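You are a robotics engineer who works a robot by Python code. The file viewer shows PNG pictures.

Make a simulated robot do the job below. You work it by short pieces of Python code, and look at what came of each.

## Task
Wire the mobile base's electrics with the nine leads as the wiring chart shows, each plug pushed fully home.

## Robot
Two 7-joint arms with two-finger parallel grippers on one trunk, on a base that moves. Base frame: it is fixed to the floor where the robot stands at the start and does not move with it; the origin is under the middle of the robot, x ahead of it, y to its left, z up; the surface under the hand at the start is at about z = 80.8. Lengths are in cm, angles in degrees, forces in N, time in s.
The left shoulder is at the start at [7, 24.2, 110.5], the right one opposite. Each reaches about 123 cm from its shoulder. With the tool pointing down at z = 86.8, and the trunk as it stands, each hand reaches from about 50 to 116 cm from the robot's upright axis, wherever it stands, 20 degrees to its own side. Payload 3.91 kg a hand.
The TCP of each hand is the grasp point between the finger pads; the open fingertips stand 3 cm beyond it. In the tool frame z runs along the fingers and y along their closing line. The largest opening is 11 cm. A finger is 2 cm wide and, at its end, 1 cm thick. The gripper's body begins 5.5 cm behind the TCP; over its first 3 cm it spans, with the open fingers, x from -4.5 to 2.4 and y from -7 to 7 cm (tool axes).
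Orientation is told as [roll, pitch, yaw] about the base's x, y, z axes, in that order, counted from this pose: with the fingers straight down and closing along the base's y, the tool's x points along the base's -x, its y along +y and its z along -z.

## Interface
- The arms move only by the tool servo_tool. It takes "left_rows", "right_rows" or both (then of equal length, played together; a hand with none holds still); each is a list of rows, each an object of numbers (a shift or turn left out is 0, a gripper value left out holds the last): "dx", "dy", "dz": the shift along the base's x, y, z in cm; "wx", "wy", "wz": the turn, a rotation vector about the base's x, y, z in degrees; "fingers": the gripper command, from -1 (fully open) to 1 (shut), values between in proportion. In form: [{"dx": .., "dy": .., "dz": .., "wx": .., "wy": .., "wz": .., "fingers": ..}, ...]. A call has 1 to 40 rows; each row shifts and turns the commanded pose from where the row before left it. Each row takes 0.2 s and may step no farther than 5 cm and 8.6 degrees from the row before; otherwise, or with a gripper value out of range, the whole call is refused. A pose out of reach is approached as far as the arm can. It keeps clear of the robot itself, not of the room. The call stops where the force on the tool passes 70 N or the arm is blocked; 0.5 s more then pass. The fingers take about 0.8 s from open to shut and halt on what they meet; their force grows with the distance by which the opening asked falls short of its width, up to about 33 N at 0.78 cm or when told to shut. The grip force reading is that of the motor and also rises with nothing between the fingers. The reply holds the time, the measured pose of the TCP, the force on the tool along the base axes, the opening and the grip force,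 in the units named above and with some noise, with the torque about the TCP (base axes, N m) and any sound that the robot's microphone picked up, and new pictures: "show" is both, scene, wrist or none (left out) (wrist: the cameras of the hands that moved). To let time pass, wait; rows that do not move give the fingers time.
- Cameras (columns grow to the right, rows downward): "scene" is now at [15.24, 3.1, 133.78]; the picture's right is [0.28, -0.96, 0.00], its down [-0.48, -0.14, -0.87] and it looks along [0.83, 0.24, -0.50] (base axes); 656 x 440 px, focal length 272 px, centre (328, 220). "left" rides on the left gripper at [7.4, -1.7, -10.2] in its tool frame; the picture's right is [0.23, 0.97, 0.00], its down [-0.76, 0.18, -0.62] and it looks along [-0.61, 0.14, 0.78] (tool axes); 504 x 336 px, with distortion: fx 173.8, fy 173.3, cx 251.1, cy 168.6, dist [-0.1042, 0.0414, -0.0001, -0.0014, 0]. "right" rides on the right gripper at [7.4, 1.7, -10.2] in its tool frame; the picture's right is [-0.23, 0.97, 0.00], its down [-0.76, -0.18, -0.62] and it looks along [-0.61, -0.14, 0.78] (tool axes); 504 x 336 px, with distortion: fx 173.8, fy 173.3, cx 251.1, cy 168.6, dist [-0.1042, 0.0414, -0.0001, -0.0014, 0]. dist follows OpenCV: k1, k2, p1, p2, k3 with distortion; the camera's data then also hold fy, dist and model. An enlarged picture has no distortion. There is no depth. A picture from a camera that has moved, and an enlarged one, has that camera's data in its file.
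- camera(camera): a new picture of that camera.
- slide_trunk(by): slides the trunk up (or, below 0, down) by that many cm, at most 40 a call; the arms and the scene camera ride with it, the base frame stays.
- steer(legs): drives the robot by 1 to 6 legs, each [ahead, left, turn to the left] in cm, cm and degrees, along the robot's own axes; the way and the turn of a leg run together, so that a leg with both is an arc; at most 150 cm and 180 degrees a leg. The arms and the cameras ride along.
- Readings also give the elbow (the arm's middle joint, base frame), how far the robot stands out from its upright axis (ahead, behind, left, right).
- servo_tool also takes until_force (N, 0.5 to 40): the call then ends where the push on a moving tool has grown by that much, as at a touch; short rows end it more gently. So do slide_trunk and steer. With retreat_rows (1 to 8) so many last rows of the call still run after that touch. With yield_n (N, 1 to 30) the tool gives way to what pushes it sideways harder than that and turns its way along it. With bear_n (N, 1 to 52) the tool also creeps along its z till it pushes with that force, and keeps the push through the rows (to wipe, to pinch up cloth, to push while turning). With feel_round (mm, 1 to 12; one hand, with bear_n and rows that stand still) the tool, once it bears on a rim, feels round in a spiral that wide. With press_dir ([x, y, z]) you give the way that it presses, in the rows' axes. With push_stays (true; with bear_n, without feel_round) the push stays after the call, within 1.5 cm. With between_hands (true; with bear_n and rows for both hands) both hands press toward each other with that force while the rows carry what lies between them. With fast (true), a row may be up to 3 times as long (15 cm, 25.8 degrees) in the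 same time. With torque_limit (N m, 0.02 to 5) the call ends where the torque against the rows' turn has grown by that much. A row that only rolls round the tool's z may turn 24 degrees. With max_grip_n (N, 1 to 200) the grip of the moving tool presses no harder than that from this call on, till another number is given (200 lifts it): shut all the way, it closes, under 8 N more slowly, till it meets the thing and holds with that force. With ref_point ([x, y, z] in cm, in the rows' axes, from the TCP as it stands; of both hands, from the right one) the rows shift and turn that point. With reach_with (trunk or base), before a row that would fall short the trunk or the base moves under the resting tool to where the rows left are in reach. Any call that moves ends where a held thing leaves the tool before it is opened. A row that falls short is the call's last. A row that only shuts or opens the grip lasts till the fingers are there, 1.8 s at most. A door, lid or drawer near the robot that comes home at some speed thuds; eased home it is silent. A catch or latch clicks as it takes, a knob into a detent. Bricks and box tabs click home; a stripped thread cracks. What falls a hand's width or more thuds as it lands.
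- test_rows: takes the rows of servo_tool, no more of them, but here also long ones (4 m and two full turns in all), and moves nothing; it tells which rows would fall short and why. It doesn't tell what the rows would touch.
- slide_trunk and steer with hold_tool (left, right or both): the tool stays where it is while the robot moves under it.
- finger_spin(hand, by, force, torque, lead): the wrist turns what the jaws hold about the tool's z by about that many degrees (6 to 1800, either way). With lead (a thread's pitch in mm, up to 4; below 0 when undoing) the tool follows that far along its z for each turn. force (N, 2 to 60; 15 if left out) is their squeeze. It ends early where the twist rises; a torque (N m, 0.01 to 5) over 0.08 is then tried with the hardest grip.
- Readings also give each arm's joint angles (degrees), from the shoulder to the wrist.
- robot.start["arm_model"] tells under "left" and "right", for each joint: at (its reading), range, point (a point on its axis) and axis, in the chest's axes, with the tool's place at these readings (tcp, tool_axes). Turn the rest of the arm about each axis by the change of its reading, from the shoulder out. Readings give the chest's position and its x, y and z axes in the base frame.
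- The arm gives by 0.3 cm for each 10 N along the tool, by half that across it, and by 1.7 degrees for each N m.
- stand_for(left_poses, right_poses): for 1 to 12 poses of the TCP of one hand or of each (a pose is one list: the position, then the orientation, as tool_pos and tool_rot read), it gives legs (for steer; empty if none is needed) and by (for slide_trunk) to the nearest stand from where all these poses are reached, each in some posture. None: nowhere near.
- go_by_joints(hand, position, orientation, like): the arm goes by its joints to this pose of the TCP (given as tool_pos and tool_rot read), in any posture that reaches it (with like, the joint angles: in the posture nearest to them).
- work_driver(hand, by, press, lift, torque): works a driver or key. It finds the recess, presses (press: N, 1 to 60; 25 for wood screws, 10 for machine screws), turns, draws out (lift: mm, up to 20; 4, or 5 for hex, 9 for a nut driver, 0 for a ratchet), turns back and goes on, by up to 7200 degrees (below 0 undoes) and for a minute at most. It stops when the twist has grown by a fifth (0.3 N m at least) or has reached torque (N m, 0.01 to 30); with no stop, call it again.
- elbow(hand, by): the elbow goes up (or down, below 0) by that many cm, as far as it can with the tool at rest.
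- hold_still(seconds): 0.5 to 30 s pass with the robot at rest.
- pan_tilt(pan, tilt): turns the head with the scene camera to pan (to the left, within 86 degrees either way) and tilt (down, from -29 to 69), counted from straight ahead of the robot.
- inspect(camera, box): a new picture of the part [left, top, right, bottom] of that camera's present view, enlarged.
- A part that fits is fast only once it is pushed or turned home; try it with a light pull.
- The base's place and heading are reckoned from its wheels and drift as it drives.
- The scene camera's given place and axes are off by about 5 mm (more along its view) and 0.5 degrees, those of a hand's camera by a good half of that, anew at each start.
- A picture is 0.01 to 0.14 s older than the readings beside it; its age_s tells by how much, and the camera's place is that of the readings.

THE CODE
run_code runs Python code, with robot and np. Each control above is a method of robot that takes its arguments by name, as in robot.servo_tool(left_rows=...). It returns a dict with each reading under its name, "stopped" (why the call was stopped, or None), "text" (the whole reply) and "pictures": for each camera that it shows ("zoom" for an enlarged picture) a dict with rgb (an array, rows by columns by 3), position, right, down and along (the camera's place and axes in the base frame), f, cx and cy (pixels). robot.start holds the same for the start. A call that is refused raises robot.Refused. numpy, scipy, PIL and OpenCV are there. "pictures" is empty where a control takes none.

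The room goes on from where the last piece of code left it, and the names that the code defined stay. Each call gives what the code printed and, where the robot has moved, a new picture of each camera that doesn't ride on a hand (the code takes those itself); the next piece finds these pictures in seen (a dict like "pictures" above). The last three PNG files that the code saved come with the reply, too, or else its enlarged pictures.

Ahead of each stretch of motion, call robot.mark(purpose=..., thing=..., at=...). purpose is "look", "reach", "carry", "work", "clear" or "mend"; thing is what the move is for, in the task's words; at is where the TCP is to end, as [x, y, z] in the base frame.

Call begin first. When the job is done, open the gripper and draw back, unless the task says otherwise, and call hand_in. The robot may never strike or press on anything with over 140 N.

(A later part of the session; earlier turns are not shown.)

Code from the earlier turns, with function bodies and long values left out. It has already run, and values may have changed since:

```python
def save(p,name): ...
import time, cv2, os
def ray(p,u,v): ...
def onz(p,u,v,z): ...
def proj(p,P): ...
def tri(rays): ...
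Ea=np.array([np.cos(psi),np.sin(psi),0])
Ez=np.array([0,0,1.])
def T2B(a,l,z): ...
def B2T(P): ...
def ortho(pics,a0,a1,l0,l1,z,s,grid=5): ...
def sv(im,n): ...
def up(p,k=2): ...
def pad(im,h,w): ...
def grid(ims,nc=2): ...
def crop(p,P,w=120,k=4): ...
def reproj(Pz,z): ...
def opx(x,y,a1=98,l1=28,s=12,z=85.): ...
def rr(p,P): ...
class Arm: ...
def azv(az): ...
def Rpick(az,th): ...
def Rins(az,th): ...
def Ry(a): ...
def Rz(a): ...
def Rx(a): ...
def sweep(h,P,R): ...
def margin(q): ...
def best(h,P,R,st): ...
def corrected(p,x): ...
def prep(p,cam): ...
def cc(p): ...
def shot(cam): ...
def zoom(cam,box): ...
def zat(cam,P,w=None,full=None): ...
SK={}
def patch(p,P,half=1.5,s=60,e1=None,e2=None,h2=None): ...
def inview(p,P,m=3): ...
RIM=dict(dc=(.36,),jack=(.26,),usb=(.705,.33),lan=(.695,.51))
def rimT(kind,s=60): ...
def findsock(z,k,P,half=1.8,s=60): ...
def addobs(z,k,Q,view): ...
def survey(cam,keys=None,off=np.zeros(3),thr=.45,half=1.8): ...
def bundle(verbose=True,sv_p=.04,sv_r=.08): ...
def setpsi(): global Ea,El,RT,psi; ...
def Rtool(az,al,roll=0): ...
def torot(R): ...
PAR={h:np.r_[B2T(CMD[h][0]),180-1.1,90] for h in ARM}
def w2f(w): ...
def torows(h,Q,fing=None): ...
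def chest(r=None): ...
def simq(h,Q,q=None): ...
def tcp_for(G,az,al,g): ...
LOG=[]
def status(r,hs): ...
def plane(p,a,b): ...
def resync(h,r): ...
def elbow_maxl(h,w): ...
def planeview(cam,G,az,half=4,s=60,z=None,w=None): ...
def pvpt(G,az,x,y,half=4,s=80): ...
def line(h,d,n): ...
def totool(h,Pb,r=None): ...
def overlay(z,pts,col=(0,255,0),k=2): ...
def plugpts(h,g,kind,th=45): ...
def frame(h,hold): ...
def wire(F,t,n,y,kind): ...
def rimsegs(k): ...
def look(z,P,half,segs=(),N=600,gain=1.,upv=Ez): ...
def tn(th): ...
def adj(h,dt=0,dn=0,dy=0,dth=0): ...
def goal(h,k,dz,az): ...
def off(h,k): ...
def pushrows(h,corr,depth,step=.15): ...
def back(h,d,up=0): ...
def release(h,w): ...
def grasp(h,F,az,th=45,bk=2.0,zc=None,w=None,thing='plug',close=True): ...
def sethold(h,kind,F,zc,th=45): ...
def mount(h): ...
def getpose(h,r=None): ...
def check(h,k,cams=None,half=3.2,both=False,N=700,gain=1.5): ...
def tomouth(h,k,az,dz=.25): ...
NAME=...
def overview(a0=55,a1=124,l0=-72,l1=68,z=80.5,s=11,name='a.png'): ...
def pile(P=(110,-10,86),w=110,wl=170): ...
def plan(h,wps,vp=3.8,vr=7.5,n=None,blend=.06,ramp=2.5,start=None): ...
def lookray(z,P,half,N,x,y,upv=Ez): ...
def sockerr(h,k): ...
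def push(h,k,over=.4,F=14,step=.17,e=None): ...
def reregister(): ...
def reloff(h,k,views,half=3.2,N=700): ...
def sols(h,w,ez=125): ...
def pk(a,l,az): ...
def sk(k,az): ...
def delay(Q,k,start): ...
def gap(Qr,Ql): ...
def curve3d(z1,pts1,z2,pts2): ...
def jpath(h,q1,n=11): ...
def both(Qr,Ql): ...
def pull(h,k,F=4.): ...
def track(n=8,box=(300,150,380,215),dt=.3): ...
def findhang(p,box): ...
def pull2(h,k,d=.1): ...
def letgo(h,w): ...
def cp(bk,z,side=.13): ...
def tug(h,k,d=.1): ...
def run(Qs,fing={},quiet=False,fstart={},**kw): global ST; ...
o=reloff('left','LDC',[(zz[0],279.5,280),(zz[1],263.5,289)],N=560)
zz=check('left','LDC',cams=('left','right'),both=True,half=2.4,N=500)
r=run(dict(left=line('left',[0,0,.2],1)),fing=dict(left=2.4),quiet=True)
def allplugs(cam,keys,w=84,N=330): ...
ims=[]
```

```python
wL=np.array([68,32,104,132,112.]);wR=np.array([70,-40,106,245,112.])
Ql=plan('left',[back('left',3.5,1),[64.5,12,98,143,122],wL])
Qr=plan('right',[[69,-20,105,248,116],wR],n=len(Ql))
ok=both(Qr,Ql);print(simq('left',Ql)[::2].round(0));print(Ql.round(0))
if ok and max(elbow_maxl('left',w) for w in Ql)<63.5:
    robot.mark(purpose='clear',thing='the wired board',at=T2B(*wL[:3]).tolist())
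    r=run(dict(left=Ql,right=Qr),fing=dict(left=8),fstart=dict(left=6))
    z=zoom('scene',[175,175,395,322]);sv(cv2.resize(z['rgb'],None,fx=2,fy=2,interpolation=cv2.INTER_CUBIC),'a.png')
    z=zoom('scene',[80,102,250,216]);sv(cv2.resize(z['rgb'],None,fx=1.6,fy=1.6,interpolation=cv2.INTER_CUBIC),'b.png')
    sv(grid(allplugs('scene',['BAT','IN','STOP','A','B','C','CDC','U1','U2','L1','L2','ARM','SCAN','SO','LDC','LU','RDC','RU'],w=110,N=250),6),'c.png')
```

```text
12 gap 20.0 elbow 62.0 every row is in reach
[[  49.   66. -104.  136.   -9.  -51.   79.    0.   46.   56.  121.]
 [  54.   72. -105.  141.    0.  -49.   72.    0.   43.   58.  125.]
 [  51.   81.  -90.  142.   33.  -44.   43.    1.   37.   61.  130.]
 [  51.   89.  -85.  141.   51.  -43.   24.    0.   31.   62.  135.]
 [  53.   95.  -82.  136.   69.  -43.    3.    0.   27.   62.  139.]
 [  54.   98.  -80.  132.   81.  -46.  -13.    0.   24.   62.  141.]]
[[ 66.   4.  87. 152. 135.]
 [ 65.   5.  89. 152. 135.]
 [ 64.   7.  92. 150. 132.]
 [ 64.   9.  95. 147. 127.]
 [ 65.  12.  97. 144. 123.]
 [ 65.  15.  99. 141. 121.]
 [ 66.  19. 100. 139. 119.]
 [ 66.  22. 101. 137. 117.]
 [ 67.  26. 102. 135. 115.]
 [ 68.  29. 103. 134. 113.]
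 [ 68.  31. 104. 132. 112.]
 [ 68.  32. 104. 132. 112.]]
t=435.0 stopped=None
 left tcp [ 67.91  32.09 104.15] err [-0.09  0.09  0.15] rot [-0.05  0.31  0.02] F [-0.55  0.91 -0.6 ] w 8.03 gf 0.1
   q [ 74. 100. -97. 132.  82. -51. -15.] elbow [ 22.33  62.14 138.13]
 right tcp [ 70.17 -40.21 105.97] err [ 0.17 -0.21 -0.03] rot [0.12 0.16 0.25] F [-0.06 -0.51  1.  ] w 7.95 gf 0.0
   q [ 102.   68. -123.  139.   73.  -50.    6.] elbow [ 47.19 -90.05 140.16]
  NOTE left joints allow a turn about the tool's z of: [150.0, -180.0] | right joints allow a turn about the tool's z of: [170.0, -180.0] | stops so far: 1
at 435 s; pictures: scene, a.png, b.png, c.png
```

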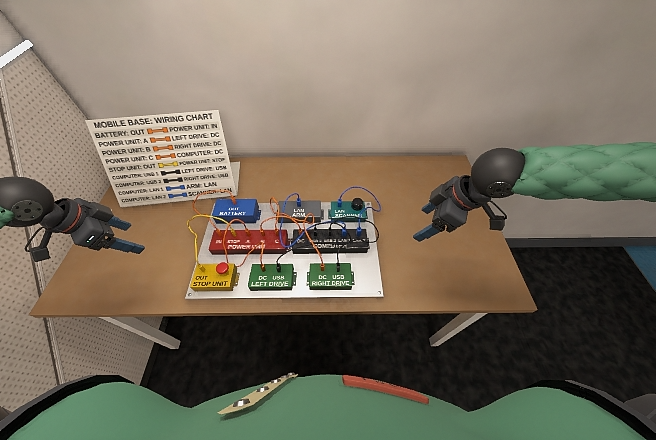

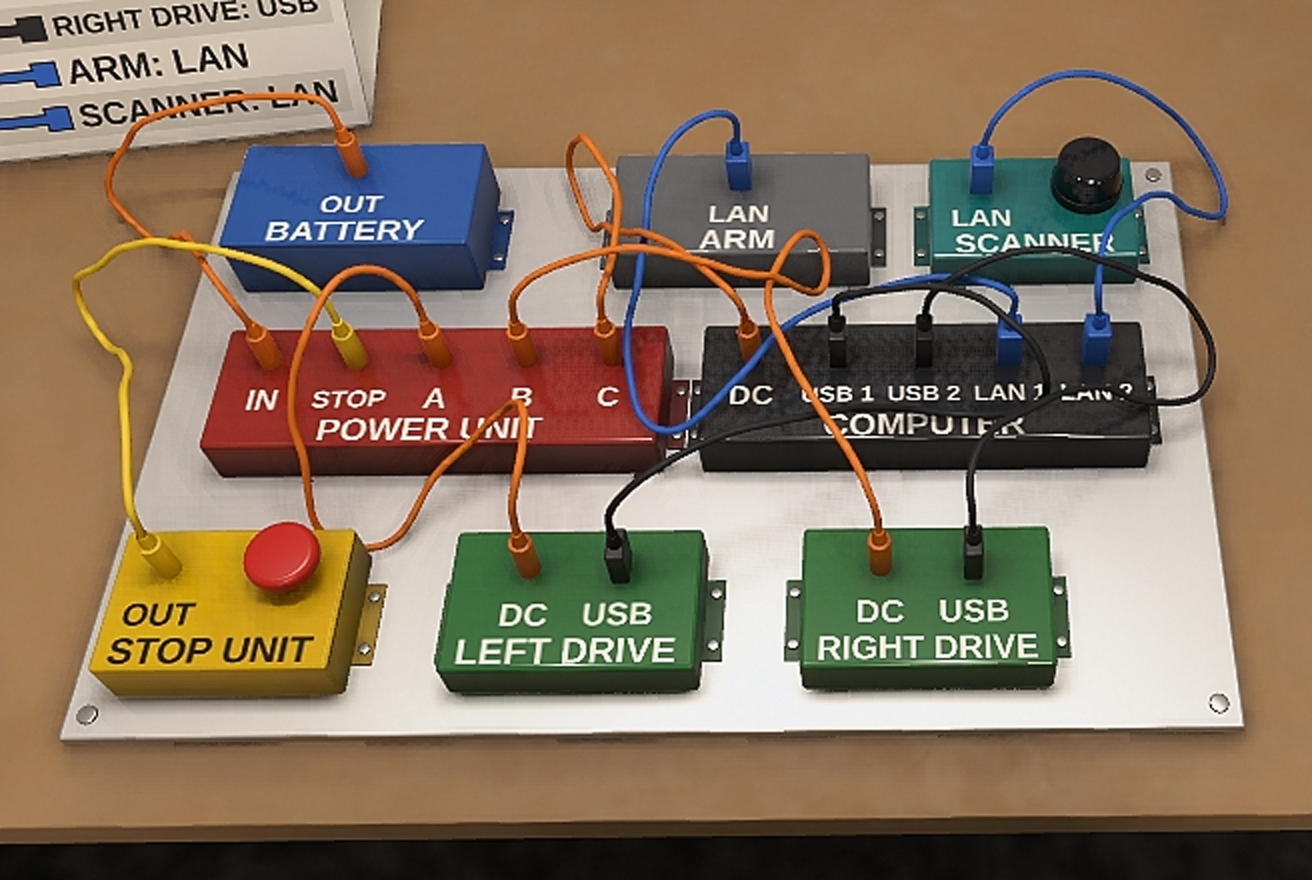

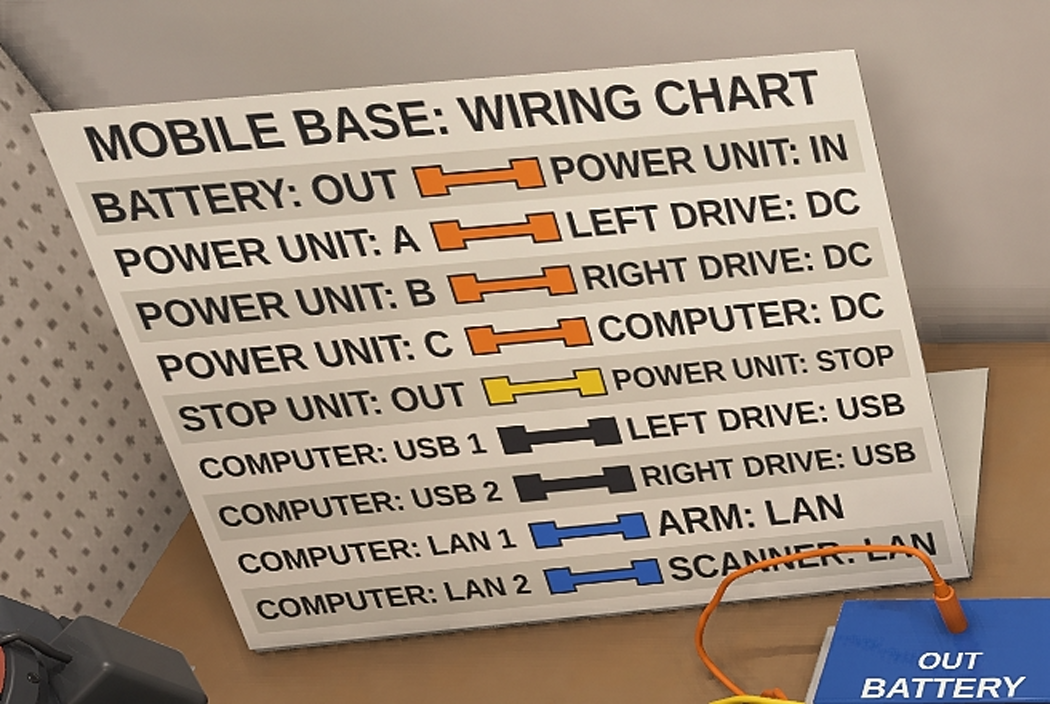

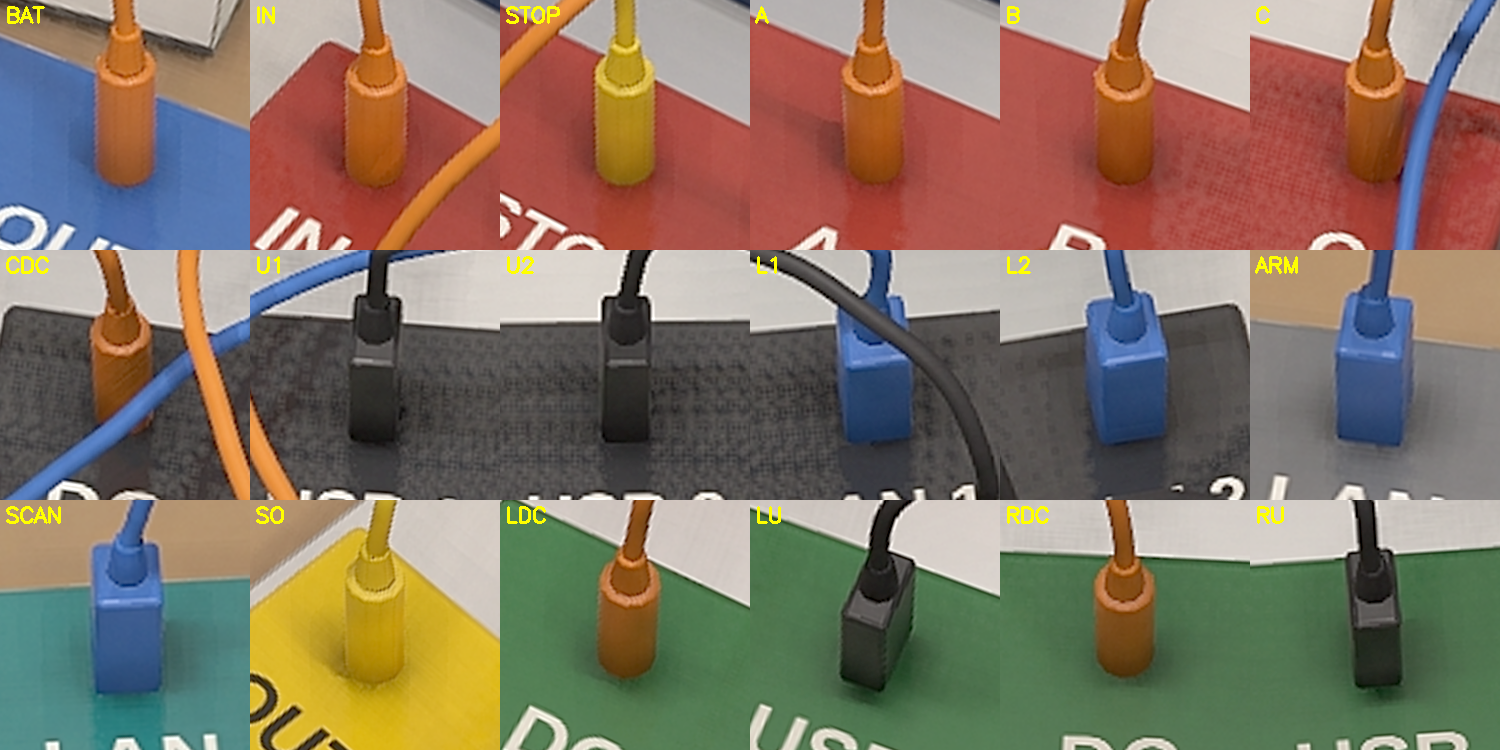

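```python
sv(grid(allplugs('right',['RU','RDC','LU','LDC','L2','L1','U2','U1','CDC','SCAN','ARM','C']),4),'a.png')
sv(grid(allplugs('left',['SO','IN','STOP','A','B','C','BAT','LDC']),4),'b.png')
P=T2B(74,-22,86);sv(look(zat('right',P,w=200),P,12,N=900,gain=1.5),'c.png')
```

```text
at 435 s; pictures: a.png, b.png, c.png
```

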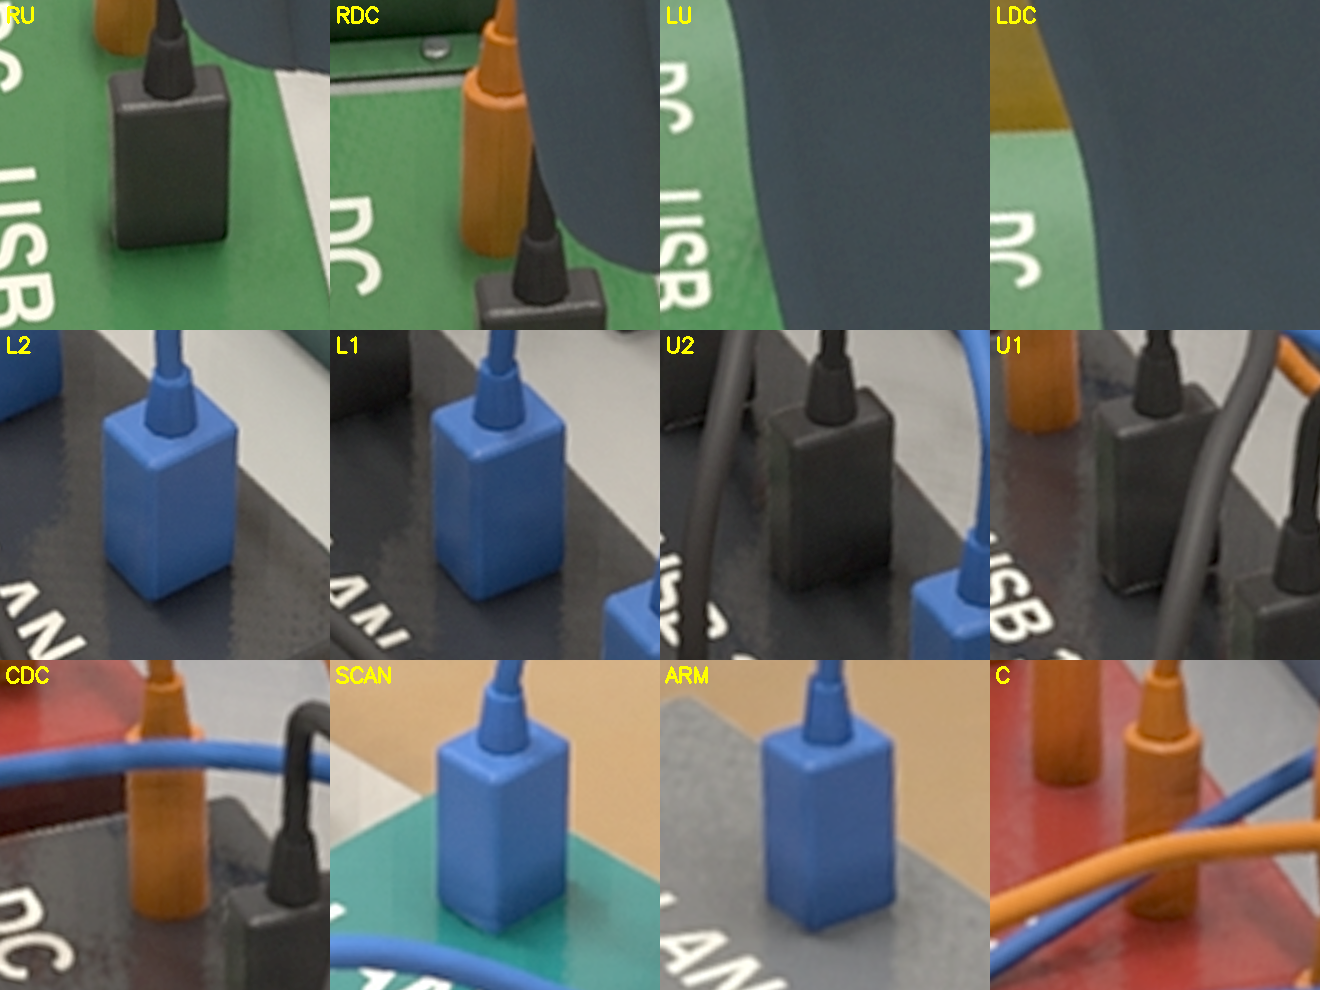

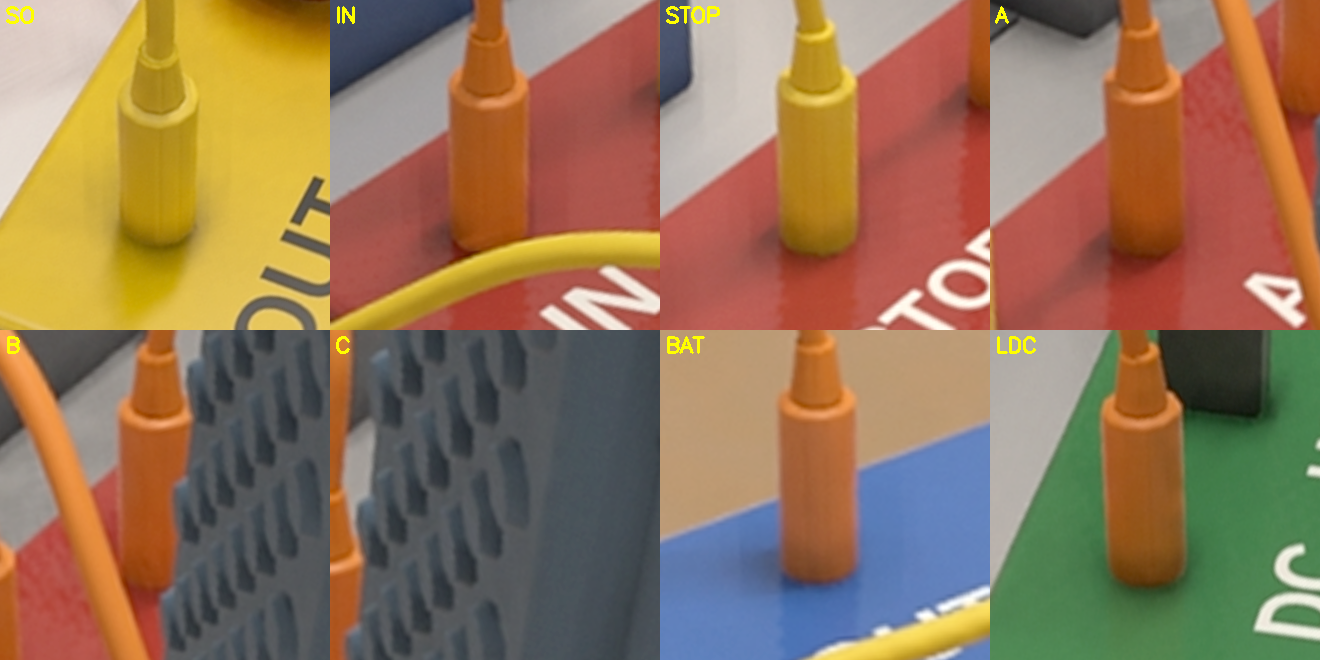

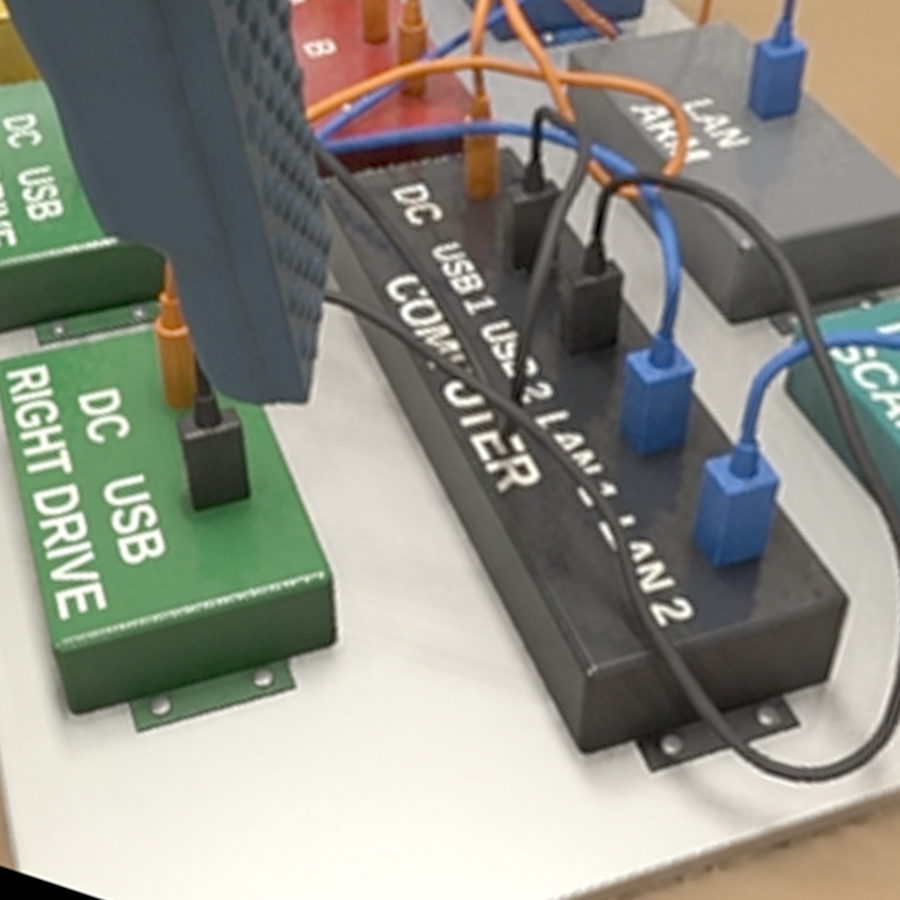

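```python
ims=[]
for k in ('U1','U2','RU','SCAN','ARM','L1'):
    P=SK[k]+[0,0,.3];z=zat('right',P,w=84);d=z['position']-P
    im=look(z,P,1.4,N=520,gain=2.0);cv2.putText(im,k+' %.0f'%np.degrees(np.arcsin(d[2]/np.linalg.norm(d))),(5,22),cv2.FONT_HERSHEY_SIMPLEX,.7,(255,255,0),2);ims.append(im)
sv(grid(ims,3),'a.png')
P=(SK['U1']+SK['U2'])/2+[0,0,1.4];z=zat('right',P,w=84)
def seated(k,kind,yv):
    return wire(SK[k],-Ez,np.cross(yv,-Ez),yv,kind)
sg=seated('U1','usb',Ea)+seated('U2','usb',Ea)+seated('L1','lan',Ea)+seated('CDC','dc',Ea)
sv(np.vstack([look(z,P,6.5,N=1400,gain=2.)[300:1100],look(z,P,6.5,sg,N=1400,gain=2.)[300:1100]]),'b.png')
print([i for i,t in enumerate(LOG) if 'snap' in t])
```

```text
[7, 16, 32, 37, 46, 54, 63, 72, 85, 89, 100, 107, 116, 124, 136, 141, 150, 158]
at 435 s; pictures: a.png, b.png
```

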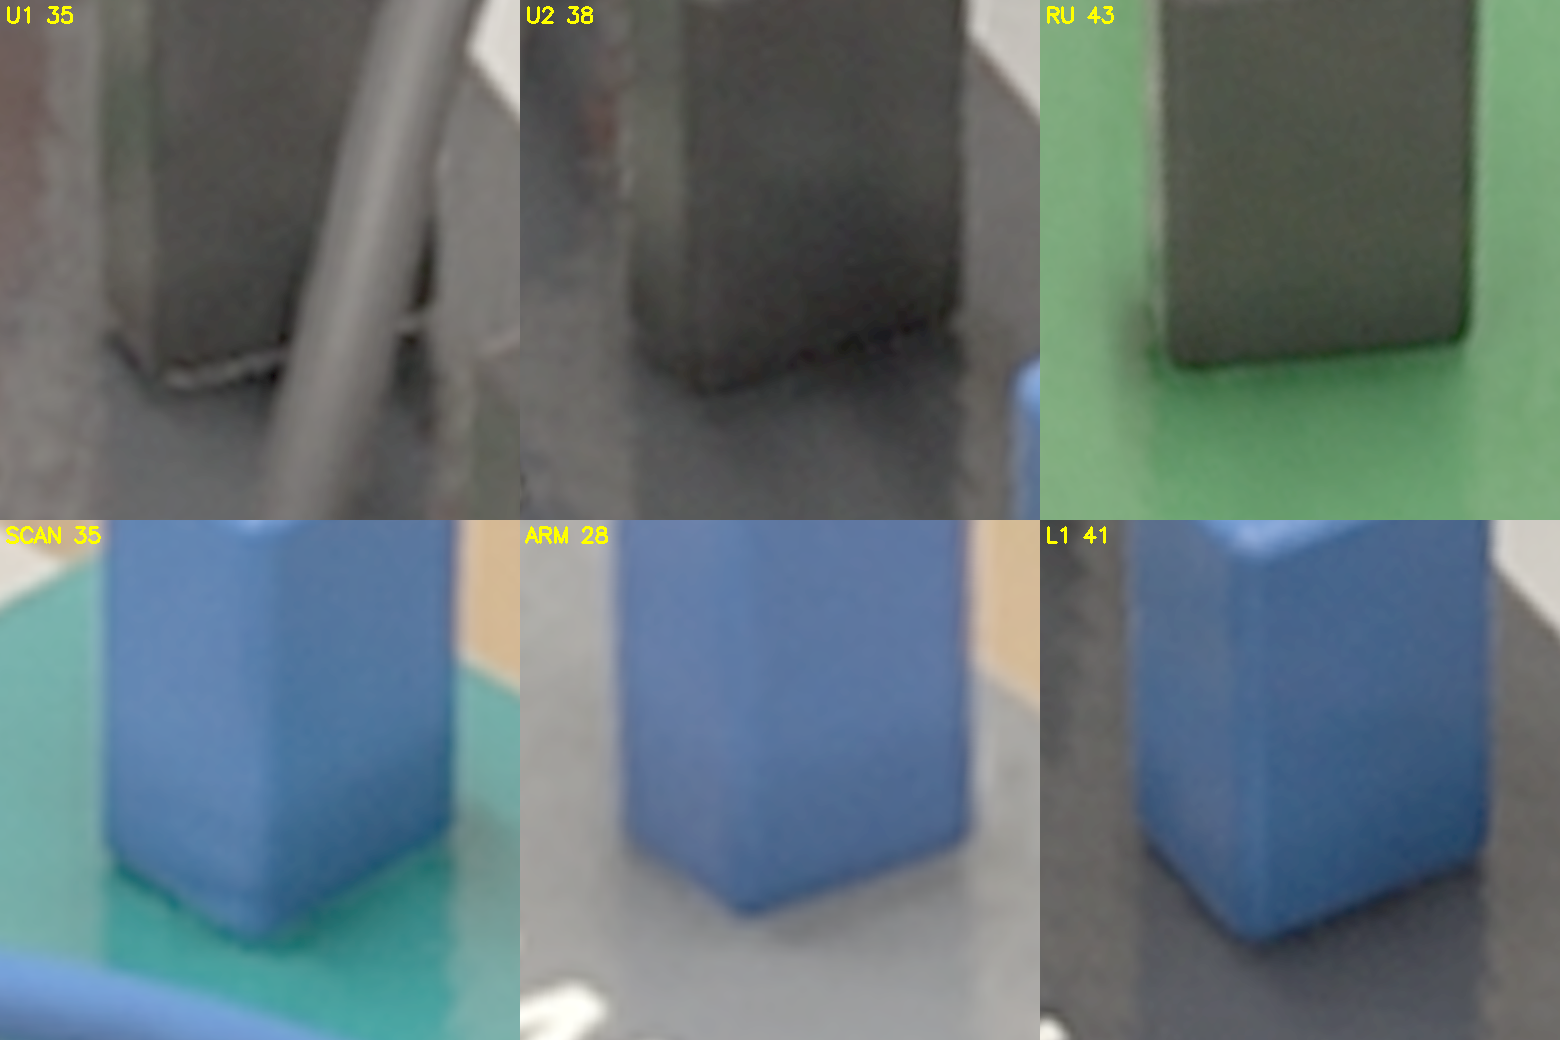

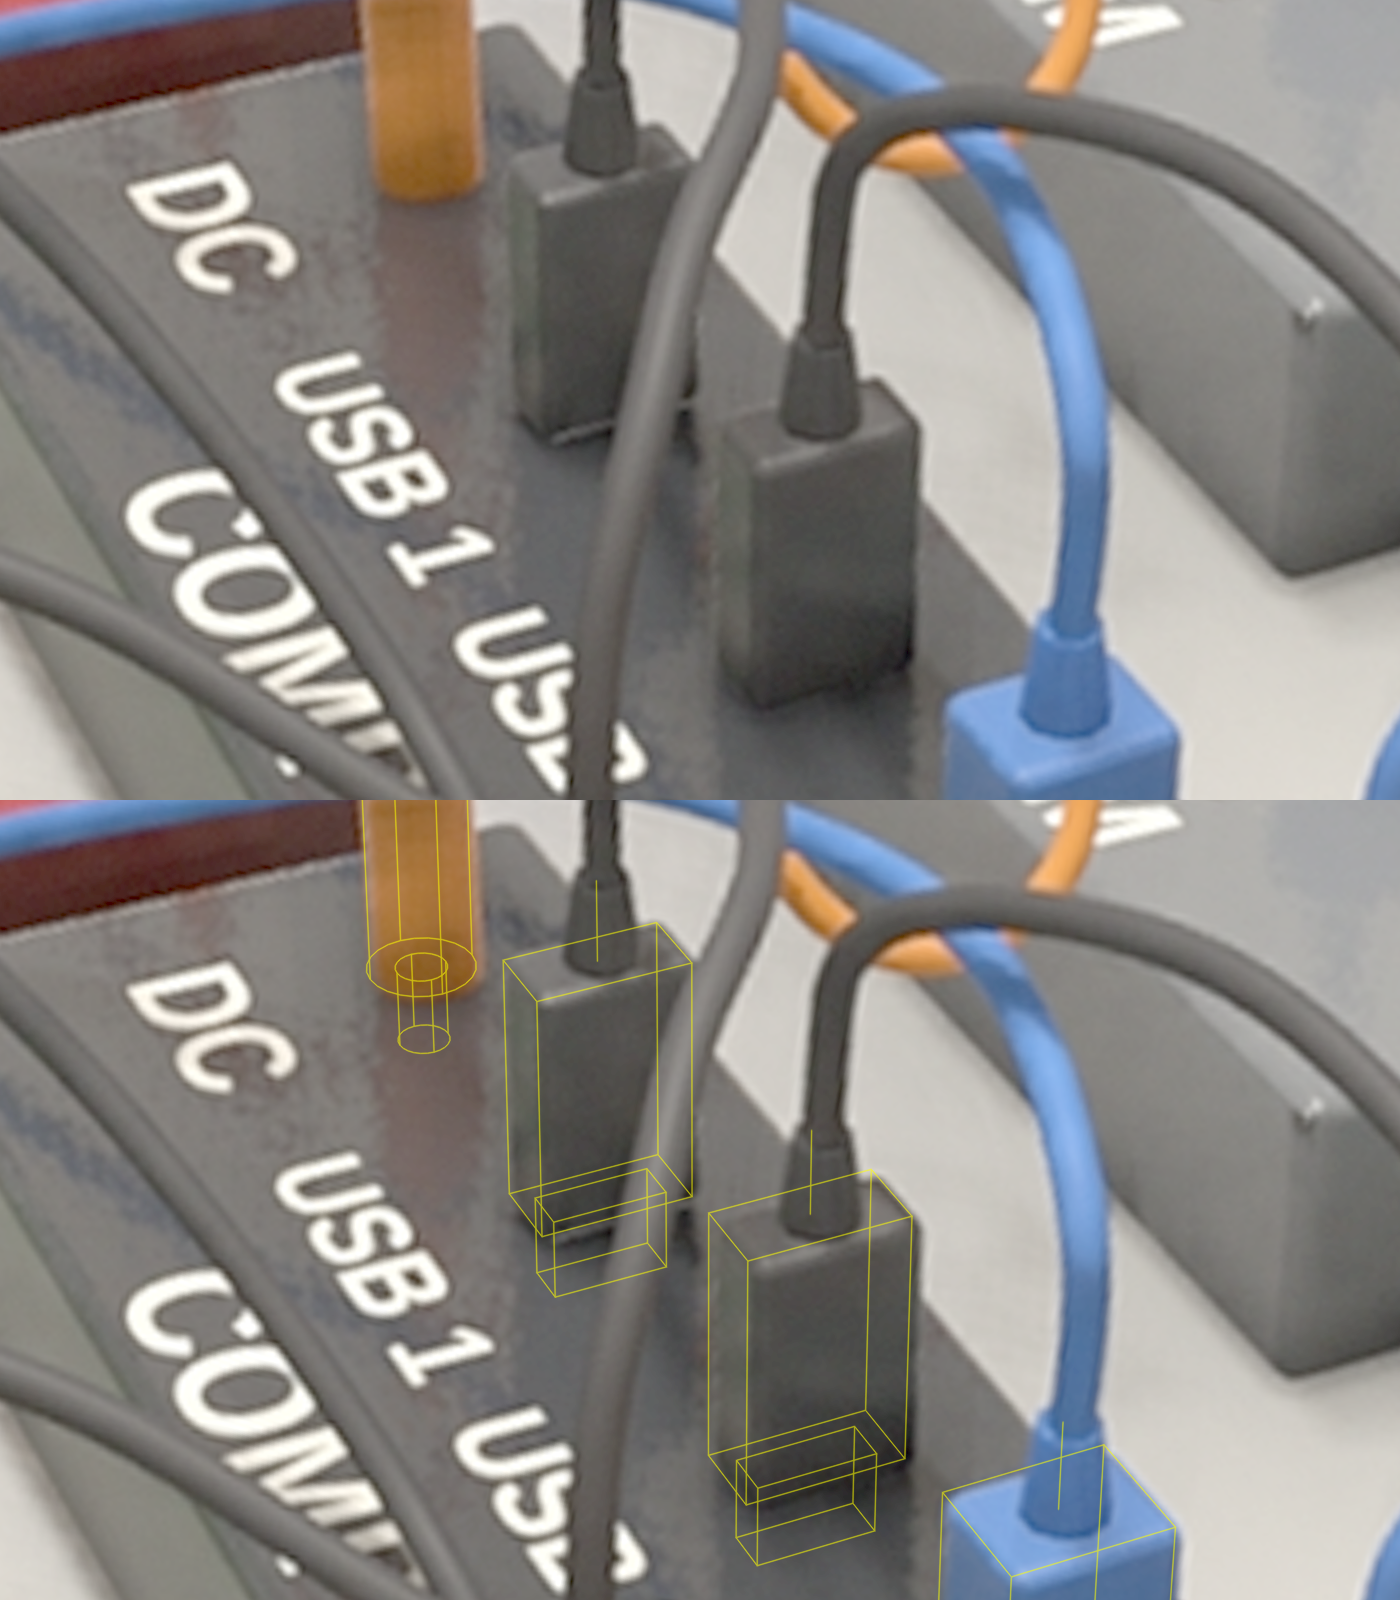

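```python
import re
for i in range(88,93):
    t=LOG[i];print(i,[l for l in t.split('\n') if re.match(r'(left|right)_(tool_pos|force|gripper_width)|heard|stopped',l)])
Pc=T2B(77,-12.4,90)
zs=zat('scene',Pc,w=110);zr=zat('right',Pc,w=230);zl=zat('left',Pc,w=110)
ims=[look(z,Pc,11,N=800,gain=1.5) for z in (zs,zr)]
sv(grid(ims),'a.png');sv(look(zl,Pc,11,N=800,gain=1.5),'b.png')
```

```text
88 ['left_tool_pos: [79.61, 14.96, 89.32]', 'left_force: [0.0, -0.2, 0.2]', 'left_gripper_width: 1.57', 'right_tool_pos: [96.51, -10.37, 90.12]', 'right_force: [0.7, 0.3, -0.5]', 'right_gripper_width: 2.59']
89 ['left_tool_pos: [79.48, 14.91, 87.59]', 'left_force: [1.5, 1.7, 1.7]', 'left_gripper_width: 1.57', 'right_tool_pos: [96.51, -10.33, 90.12]', 'right_force: [1.2, -0.2, 0.1]', 'right_gripper_width: 2.59', 'heard: snap', "stopped in row 12 (left hand): the force on the tool changed by as much as was asked; the commanded pose now lies on the row's line, as far along as the tool got"]
90 ['left_tool_pos: [79.64, 14.81, 87.67]', 'left_force: [2.2, 0.6, -7.7]', 'left_gripper_width: 1.57', 'right_tool_pos: [96.53, -10.36, 90.13]', 'right_force: [0.1, -0.1, -0.3]', 'right_gripper_width: 2.59']
91 ['left_tool_pos: [79.55, 14.85, 87.89]', 'left_force: [-0.2, -0.7, -0.4]', 'left_gripper_width: 2.87', 'right_tool_pos: [96.51, -10.36, 90.1]', 'right_force: [0.1, 0.9, 0.3]', 'right_gripper_width: 2.59']
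92 ['left_tool_pos: [78.08, 24.81, 102.88]', 'left_force: [-0.3, 0.6, -0.4]', 'left_gripper_width: 3.76', 'right_tool_pos: [96.43, -10.38, 90.12]', 'right_force: [0.1, 0.1, -0.1]', 'right_gripper_width: 2.59']
at 435 s; pictures: a.png, b.png
```

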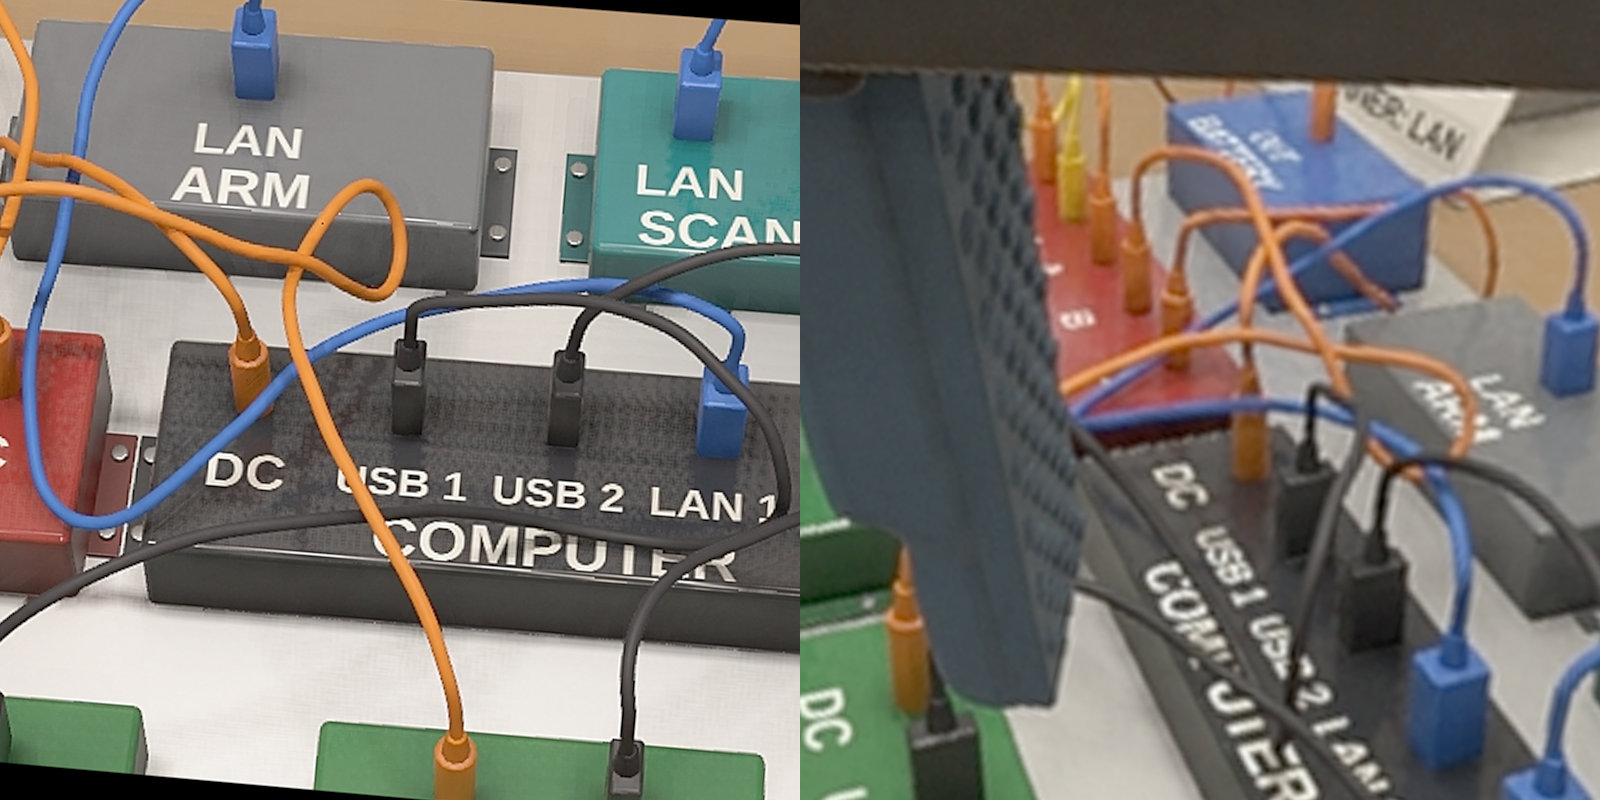

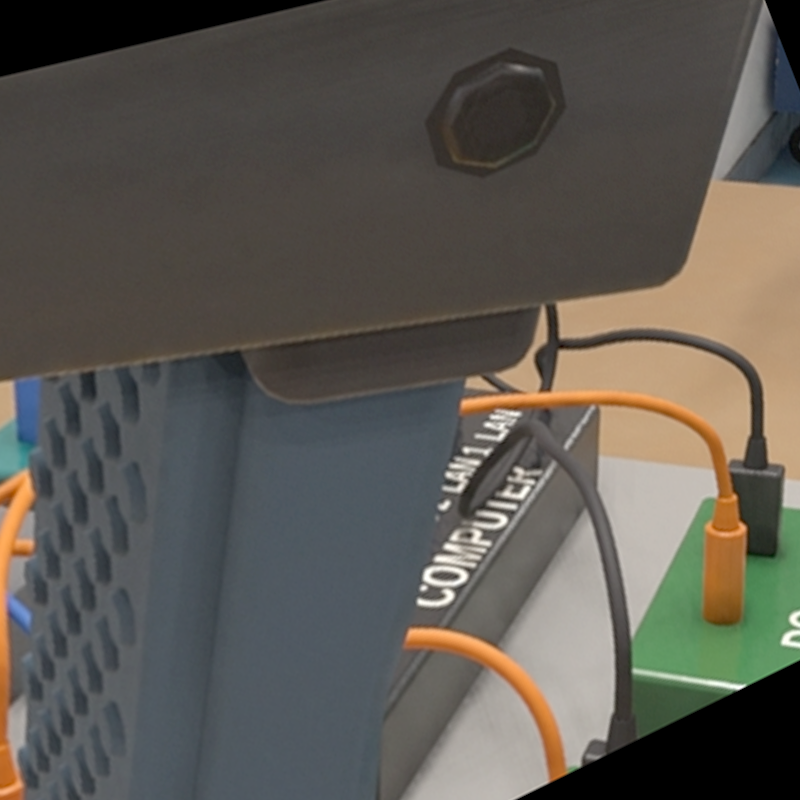

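```python
def curve(sp,rp):
    rp=np.array(rp,float)-[800,0];rp=np.vstack([np.linspace(rp[i],rp[i+1],30) for i in range(len(rp)-1)])
    R=[lookray(zr,Pc,11,800,x,y) for x,y in rp];out=[]
    for x,y in sp:
        a=lookray(zs,Pc,11,800,x,y);T=[tri([a,b]) for b in R];i=int(np.argmin([t[1][0] for t in T]));out.append(np.r_[B2T(T[i][0]),T[i][1][0]])
    return np.array(out)
print('O4',curve([(420,590),(360,490),(330,435),(305,385),(290,300),(305,245),(335,200),(365,185)],[(1070,385),(1160,345),(1240,335),(1320,348),(1420,358),(1450,378)]))
print('O4b',curve([(403,250),(385,295),(320,265)],[(1450,378),(1468,410),(1450,460),(1410,470),(1360,420),(1320,345)]))
print('blue',curve([(200,465),(260,405),(310,360),(370,325),(440,307),(520,290)],[(1080,420),(1160,408),(1240,402),(1310,412),(1380,432),(1430,465),(1460,520)]))
print('K1',curve([(412,320),(440,300),(520,300),(620,303),(720,360)],[(1312,430),(1315,392),(1340,392),(1360,420),(1350,470),(1320,560),(1300,640)]))
for i in (7,16,32,37,46,54,63,72,85):
    print(i,[ [l.split(': ')[1] for l in LOG[j].split('\n') if re.match(r'(left|right)_(tool_pos|force)',l)] for j in (i,i+1,i+2)])
```

```text
O4 [[ 71.99 -13.38  90.99   1.32]
 [ 73.56 -11.64  90.7    0.01]
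 [ 75.33 -10.66  90.58   0.02]
 [ 76.96  -9.8   90.43   0.  ]
 [ 80.36  -9.    89.59   0.01]
 [ 82.92  -9.14  88.81   0.01]
 [ 84.71  -9.83  88.65   0.02]
 [ 85.72 -10.62  88.14   0.02]]
O4b [[ 85.06 -11.81  85.97   0.  ]
 [ 82.22 -11.54  87.75   0.12]
 [ 81.8   -9.7   89.41   0.  ]]
blue [[ 76.58  -6.73  86.51   0.  ]
 [ 78.23  -8.3   87.33   0.  ]
 [ 79.56  -9.61  87.85   0.01]
 [ 80.6  -11.24  88.3    0.  ]
 [ 80.86 -13.22  89.05   0.01]
 [ 81.09 -15.47  89.85   0.  ]]
K1 [[ 80.4  -12.46  88.99   0.  ]
 [ 80.41 -13.25  90.05   0.  ]
 [ 79.62 -15.5   91.42   0.  ]
 [ 78.55 -18.2   93.08   0.02]
 [ 77.48 -20.98  92.32   0.01]]
7 [['[75.79, 44.91, 114.11]', '[0.1, 0.5, -0.1]', '[93.64, 10.8, 87.24]', '[0.2, -2.8, 7.6]'], ['[75.79, 44.92, 114.15]', '[-0.3, -0.2, -0.1]', '[93.67, 10.75, 87.26]', '[0.3, 0.4, -5.8]'], ['[75.79, 44.91, 114.13]', '[0.5, -0.4, 0.2]', '[93.71, 10.72, 87.23]', '[-0.1, -0.6, 0.5]']]
16 [['[75.72, 44.76, 114.23]', '[-0.1, 0.6, 0.1]', '[85.22, -2.76, 87.74]', '[-0.4, 2.1, 10.0]'], ['[75.75, 44.77, 114.26]', '[-0.8, -0.2, 1.3]', '[85.21, -2.73, 87.76]', '[1.0, 3.2, -0.9]'], ['[75.77, 44.72, 114.26]', '[0.6, -0.9, -0.2]', '[85.2, -2.71, 87.77]', '[1.0, 0.9, -5.7]']]
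32 [['[70.38, 43.46, 87.62]', '[-2.5, 0.4, 12.9]', '[89.6, 37.95, 111.96]', '[0.0, -0.8, 0.8]'], ['[70.38, 43.45, 87.63]', '[0.0, -3.0, -1.4]', '[89.67, 37.97, 111.93]', '[-0.5, -0.9, -0.3]'], ['[70.44, 43.36, 87.54]', '[-0.8, 0.5, -0.1]', '[89.63, 37.98, 111.95]', '[-0.1, 0.2, -0.1]']]
37 [['[61.94, 49.24, 106.0]', '[0.4, 0.4, 1.0]', '[83.0, 40.72, 89.32]', '[-2.3, -1.8, 8.2]'], ['[61.95, 49.24, 106.03]', '[-0.4, -0.3, 0.1]', '[83.0, 40.75, 89.33]', '[-1.5, 0.3, -1.5]'], ['[61.95, 49.24, 106.03]', '[0.3, -0.5, -0.8]', '[83.0, 40.76, 89.33]', '[-1.7, -0.7, -5.1]']]
46 [['[82.42, 6.01, 87.38]', '[0.4, 2.2, 11.2]', '[90.57, -14.11, 104.0]', '[-0.1, -0.2, 0.4]'], ['[82.43, 5.98, 87.4]', '[1.9, 2.0, -1.9]', '[90.61, -14.12, 103.99]', '[-0.5, -0.7, -1.0]'], ['[82.28, 5.94, 87.49]', '[0.1, 0.7, 0.2]', '[90.59, -14.14, 103.99]', '[-0.1, 0.5, 0.7]']]
54 [['[88.19, 21.44, 87.64]', '[-1.8, 3.4, 9.9]', '[90.58, -14.11, 103.98]', '[0.6, 0.6, 0.1]'], ['[88.21, 21.47, 87.66]', '[0.0, -0.5, -5.8]', '[90.61, -14.14, 103.99]', '[0.2, -0.1, -0.6]'], ['[88.35, 21.37, 87.56]', '[0.1, 0.6, 0.1]', '[90.59, -14.15, 103.99]', '[-0.1, 0.4, 0.7]']]
63 [['[80.88, 10.48, 87.81]', '[-2.5, -0.4, 12.2]', '[90.58, -14.11, 103.99]', '[0.3, -0.4, 0.5]'], ['[80.88, 10.44, 87.84]', '[2.0, -0.7, -4.5]', '[90.61, -14.13, 104.0]', '[0.4, 1.0, -0.2]'], ['[80.94, 10.54, 87.85]', '[-0.1, -0.5, 0.1]', '[90.56, -14.1, 104.01]', '[0.7, -0.1, -0.6]']]
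72 [['[50.71, 69.57, 87.88]', '[1.0, -0.9, -0.3]', '[71.44, 0.09, 86.87]', '[-1.3, -0.6, 8.1]'], ['[50.71, 69.58, 87.9]', '[0.5, 0.5, 0.1]', '[71.42, 0.11, 86.88]', '[1.5, 2.7, -2.6]'], ['[50.72, 69.57, 87.89]', '[-0.9, 0.7, 0.4]', '[71.46, 0.05, 86.86]', '[0.6, 0.4, 0.2]']]
85 [['[58.22, 34.1, 114.06]', '[0.9, 0.3, -0.6]', '[66.0, 17.26, 87.18]', '[0.5, -2.0, 8.9]'], ['[58.23, 34.11, 114.08]', '[0.8, 0.2, -0.2]', '[66.0, 17.29, 87.2]', '[1.3, -2.2, -6.2]'], ['[58.22, 34.11, 114.06]', '[0.1, -0.4, 0.1]', '[65.92, 17.43, 87.31]', '[-0.8, -0.3, -0.1]']]
at 435 s; pictures: none, as the robot has not moved
```

```python
U=B2T(SK['U1']);print(U)
hv=tcp_for([U[0]-.42,U[1],U[2]+2.7+.18+1.0],184,105,[-1,0,3]);print(hv)
Q=plan('right',[hv+[-2.2,-3,10,12,1],hv+[-.9,0,4,0,0],hv],vp=3.2)
tx=robot.test_rows(right_rows=torows('right',Q))['text'];print(len(Q),tx);print(Q.round(1))
if tx.startswith('every'):
    robot.mark(purpose='mend',thing='black plug in COMPUTER USB 1',at=T2B(*hv[:3]).tolist())
    r=run(dict(right=Q),fing=dict(right=0))
    P,R=getpose('right');print('corner',B2T(P+R@np.array([-1,0,3.])))
    Pt=SK['U1']+[0,0,2.7];sg=seated('U1','usb',Ea)
    c=[P+R@np.array(v,float) for v in([-1,-1,3],[-1,1,3],[1,1,3],[1,-1,3])];sg+=[(c[i],c[i-1]) for i in range(4)]
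    zz=[zat('right',Pt,w=130),zat('left',Pt,w=84),zat('scene',Pt)]
    sv(grid([look(z,Pt,3.5,s,N=560,gain=1.7) for s in ((),sg) for z in zz],3),'b.png')
```

```text
[ 80.26 -12.38  84.34]
[ 78.1  -12.5   90.86 184.   105.  ]
14 every row is in reach
[[ 70.1 -39.4 105.9 243.8 111.9]
 [ 70.6 -37.6 105.5 240.2 111.4]
 [ 71.3 -34.6 104.9 234.2 110.7]
 [ 72.  -31.6 104.2 228.1 109.9]
 [ 72.8 -28.6 103.6 222.1 109.2]
 [ 73.5 -25.6 103.  216.1 108.5]
 [ 74.2 -22.5 102.3 210.1 107.7]
 [ 74.9 -19.5 101.7 204.1 107. ]
 [ 75.6 -16.8 100.8 198.1 106.3]
 [ 76.3 -14.7  98.9 192.4 105.7]
 [ 76.9 -13.3  96.2 187.3 105.3]
 [ 77.6 -12.6  93.3 184.5 105. ]
 [ 78.  -12.5  91.5 184.1 105. ]
 [ 78.1 -12.5  90.9 184.  105. ]]
t=438.2 stopped=None
 right tcp [ 78.25 -12.52  90.74] err [ 0.14 -0.02 -0.11] rot [ 0.12  0.13 -0.14] F [ 0.31  0.32 -0.9 ] w 0.00 gf 22.1
   q [  79.   24. -112.  116.   52.  -73.   98.] elbow [ 74.89 -60.26 126.2 ]
  NOTE right joints allow a turn about the tool's z of: [150.0, -290.0] | stops so far: 1
corner [ 79.98 -12.4   88.1 ]
at 438 s; pictures: scene, b.png
```

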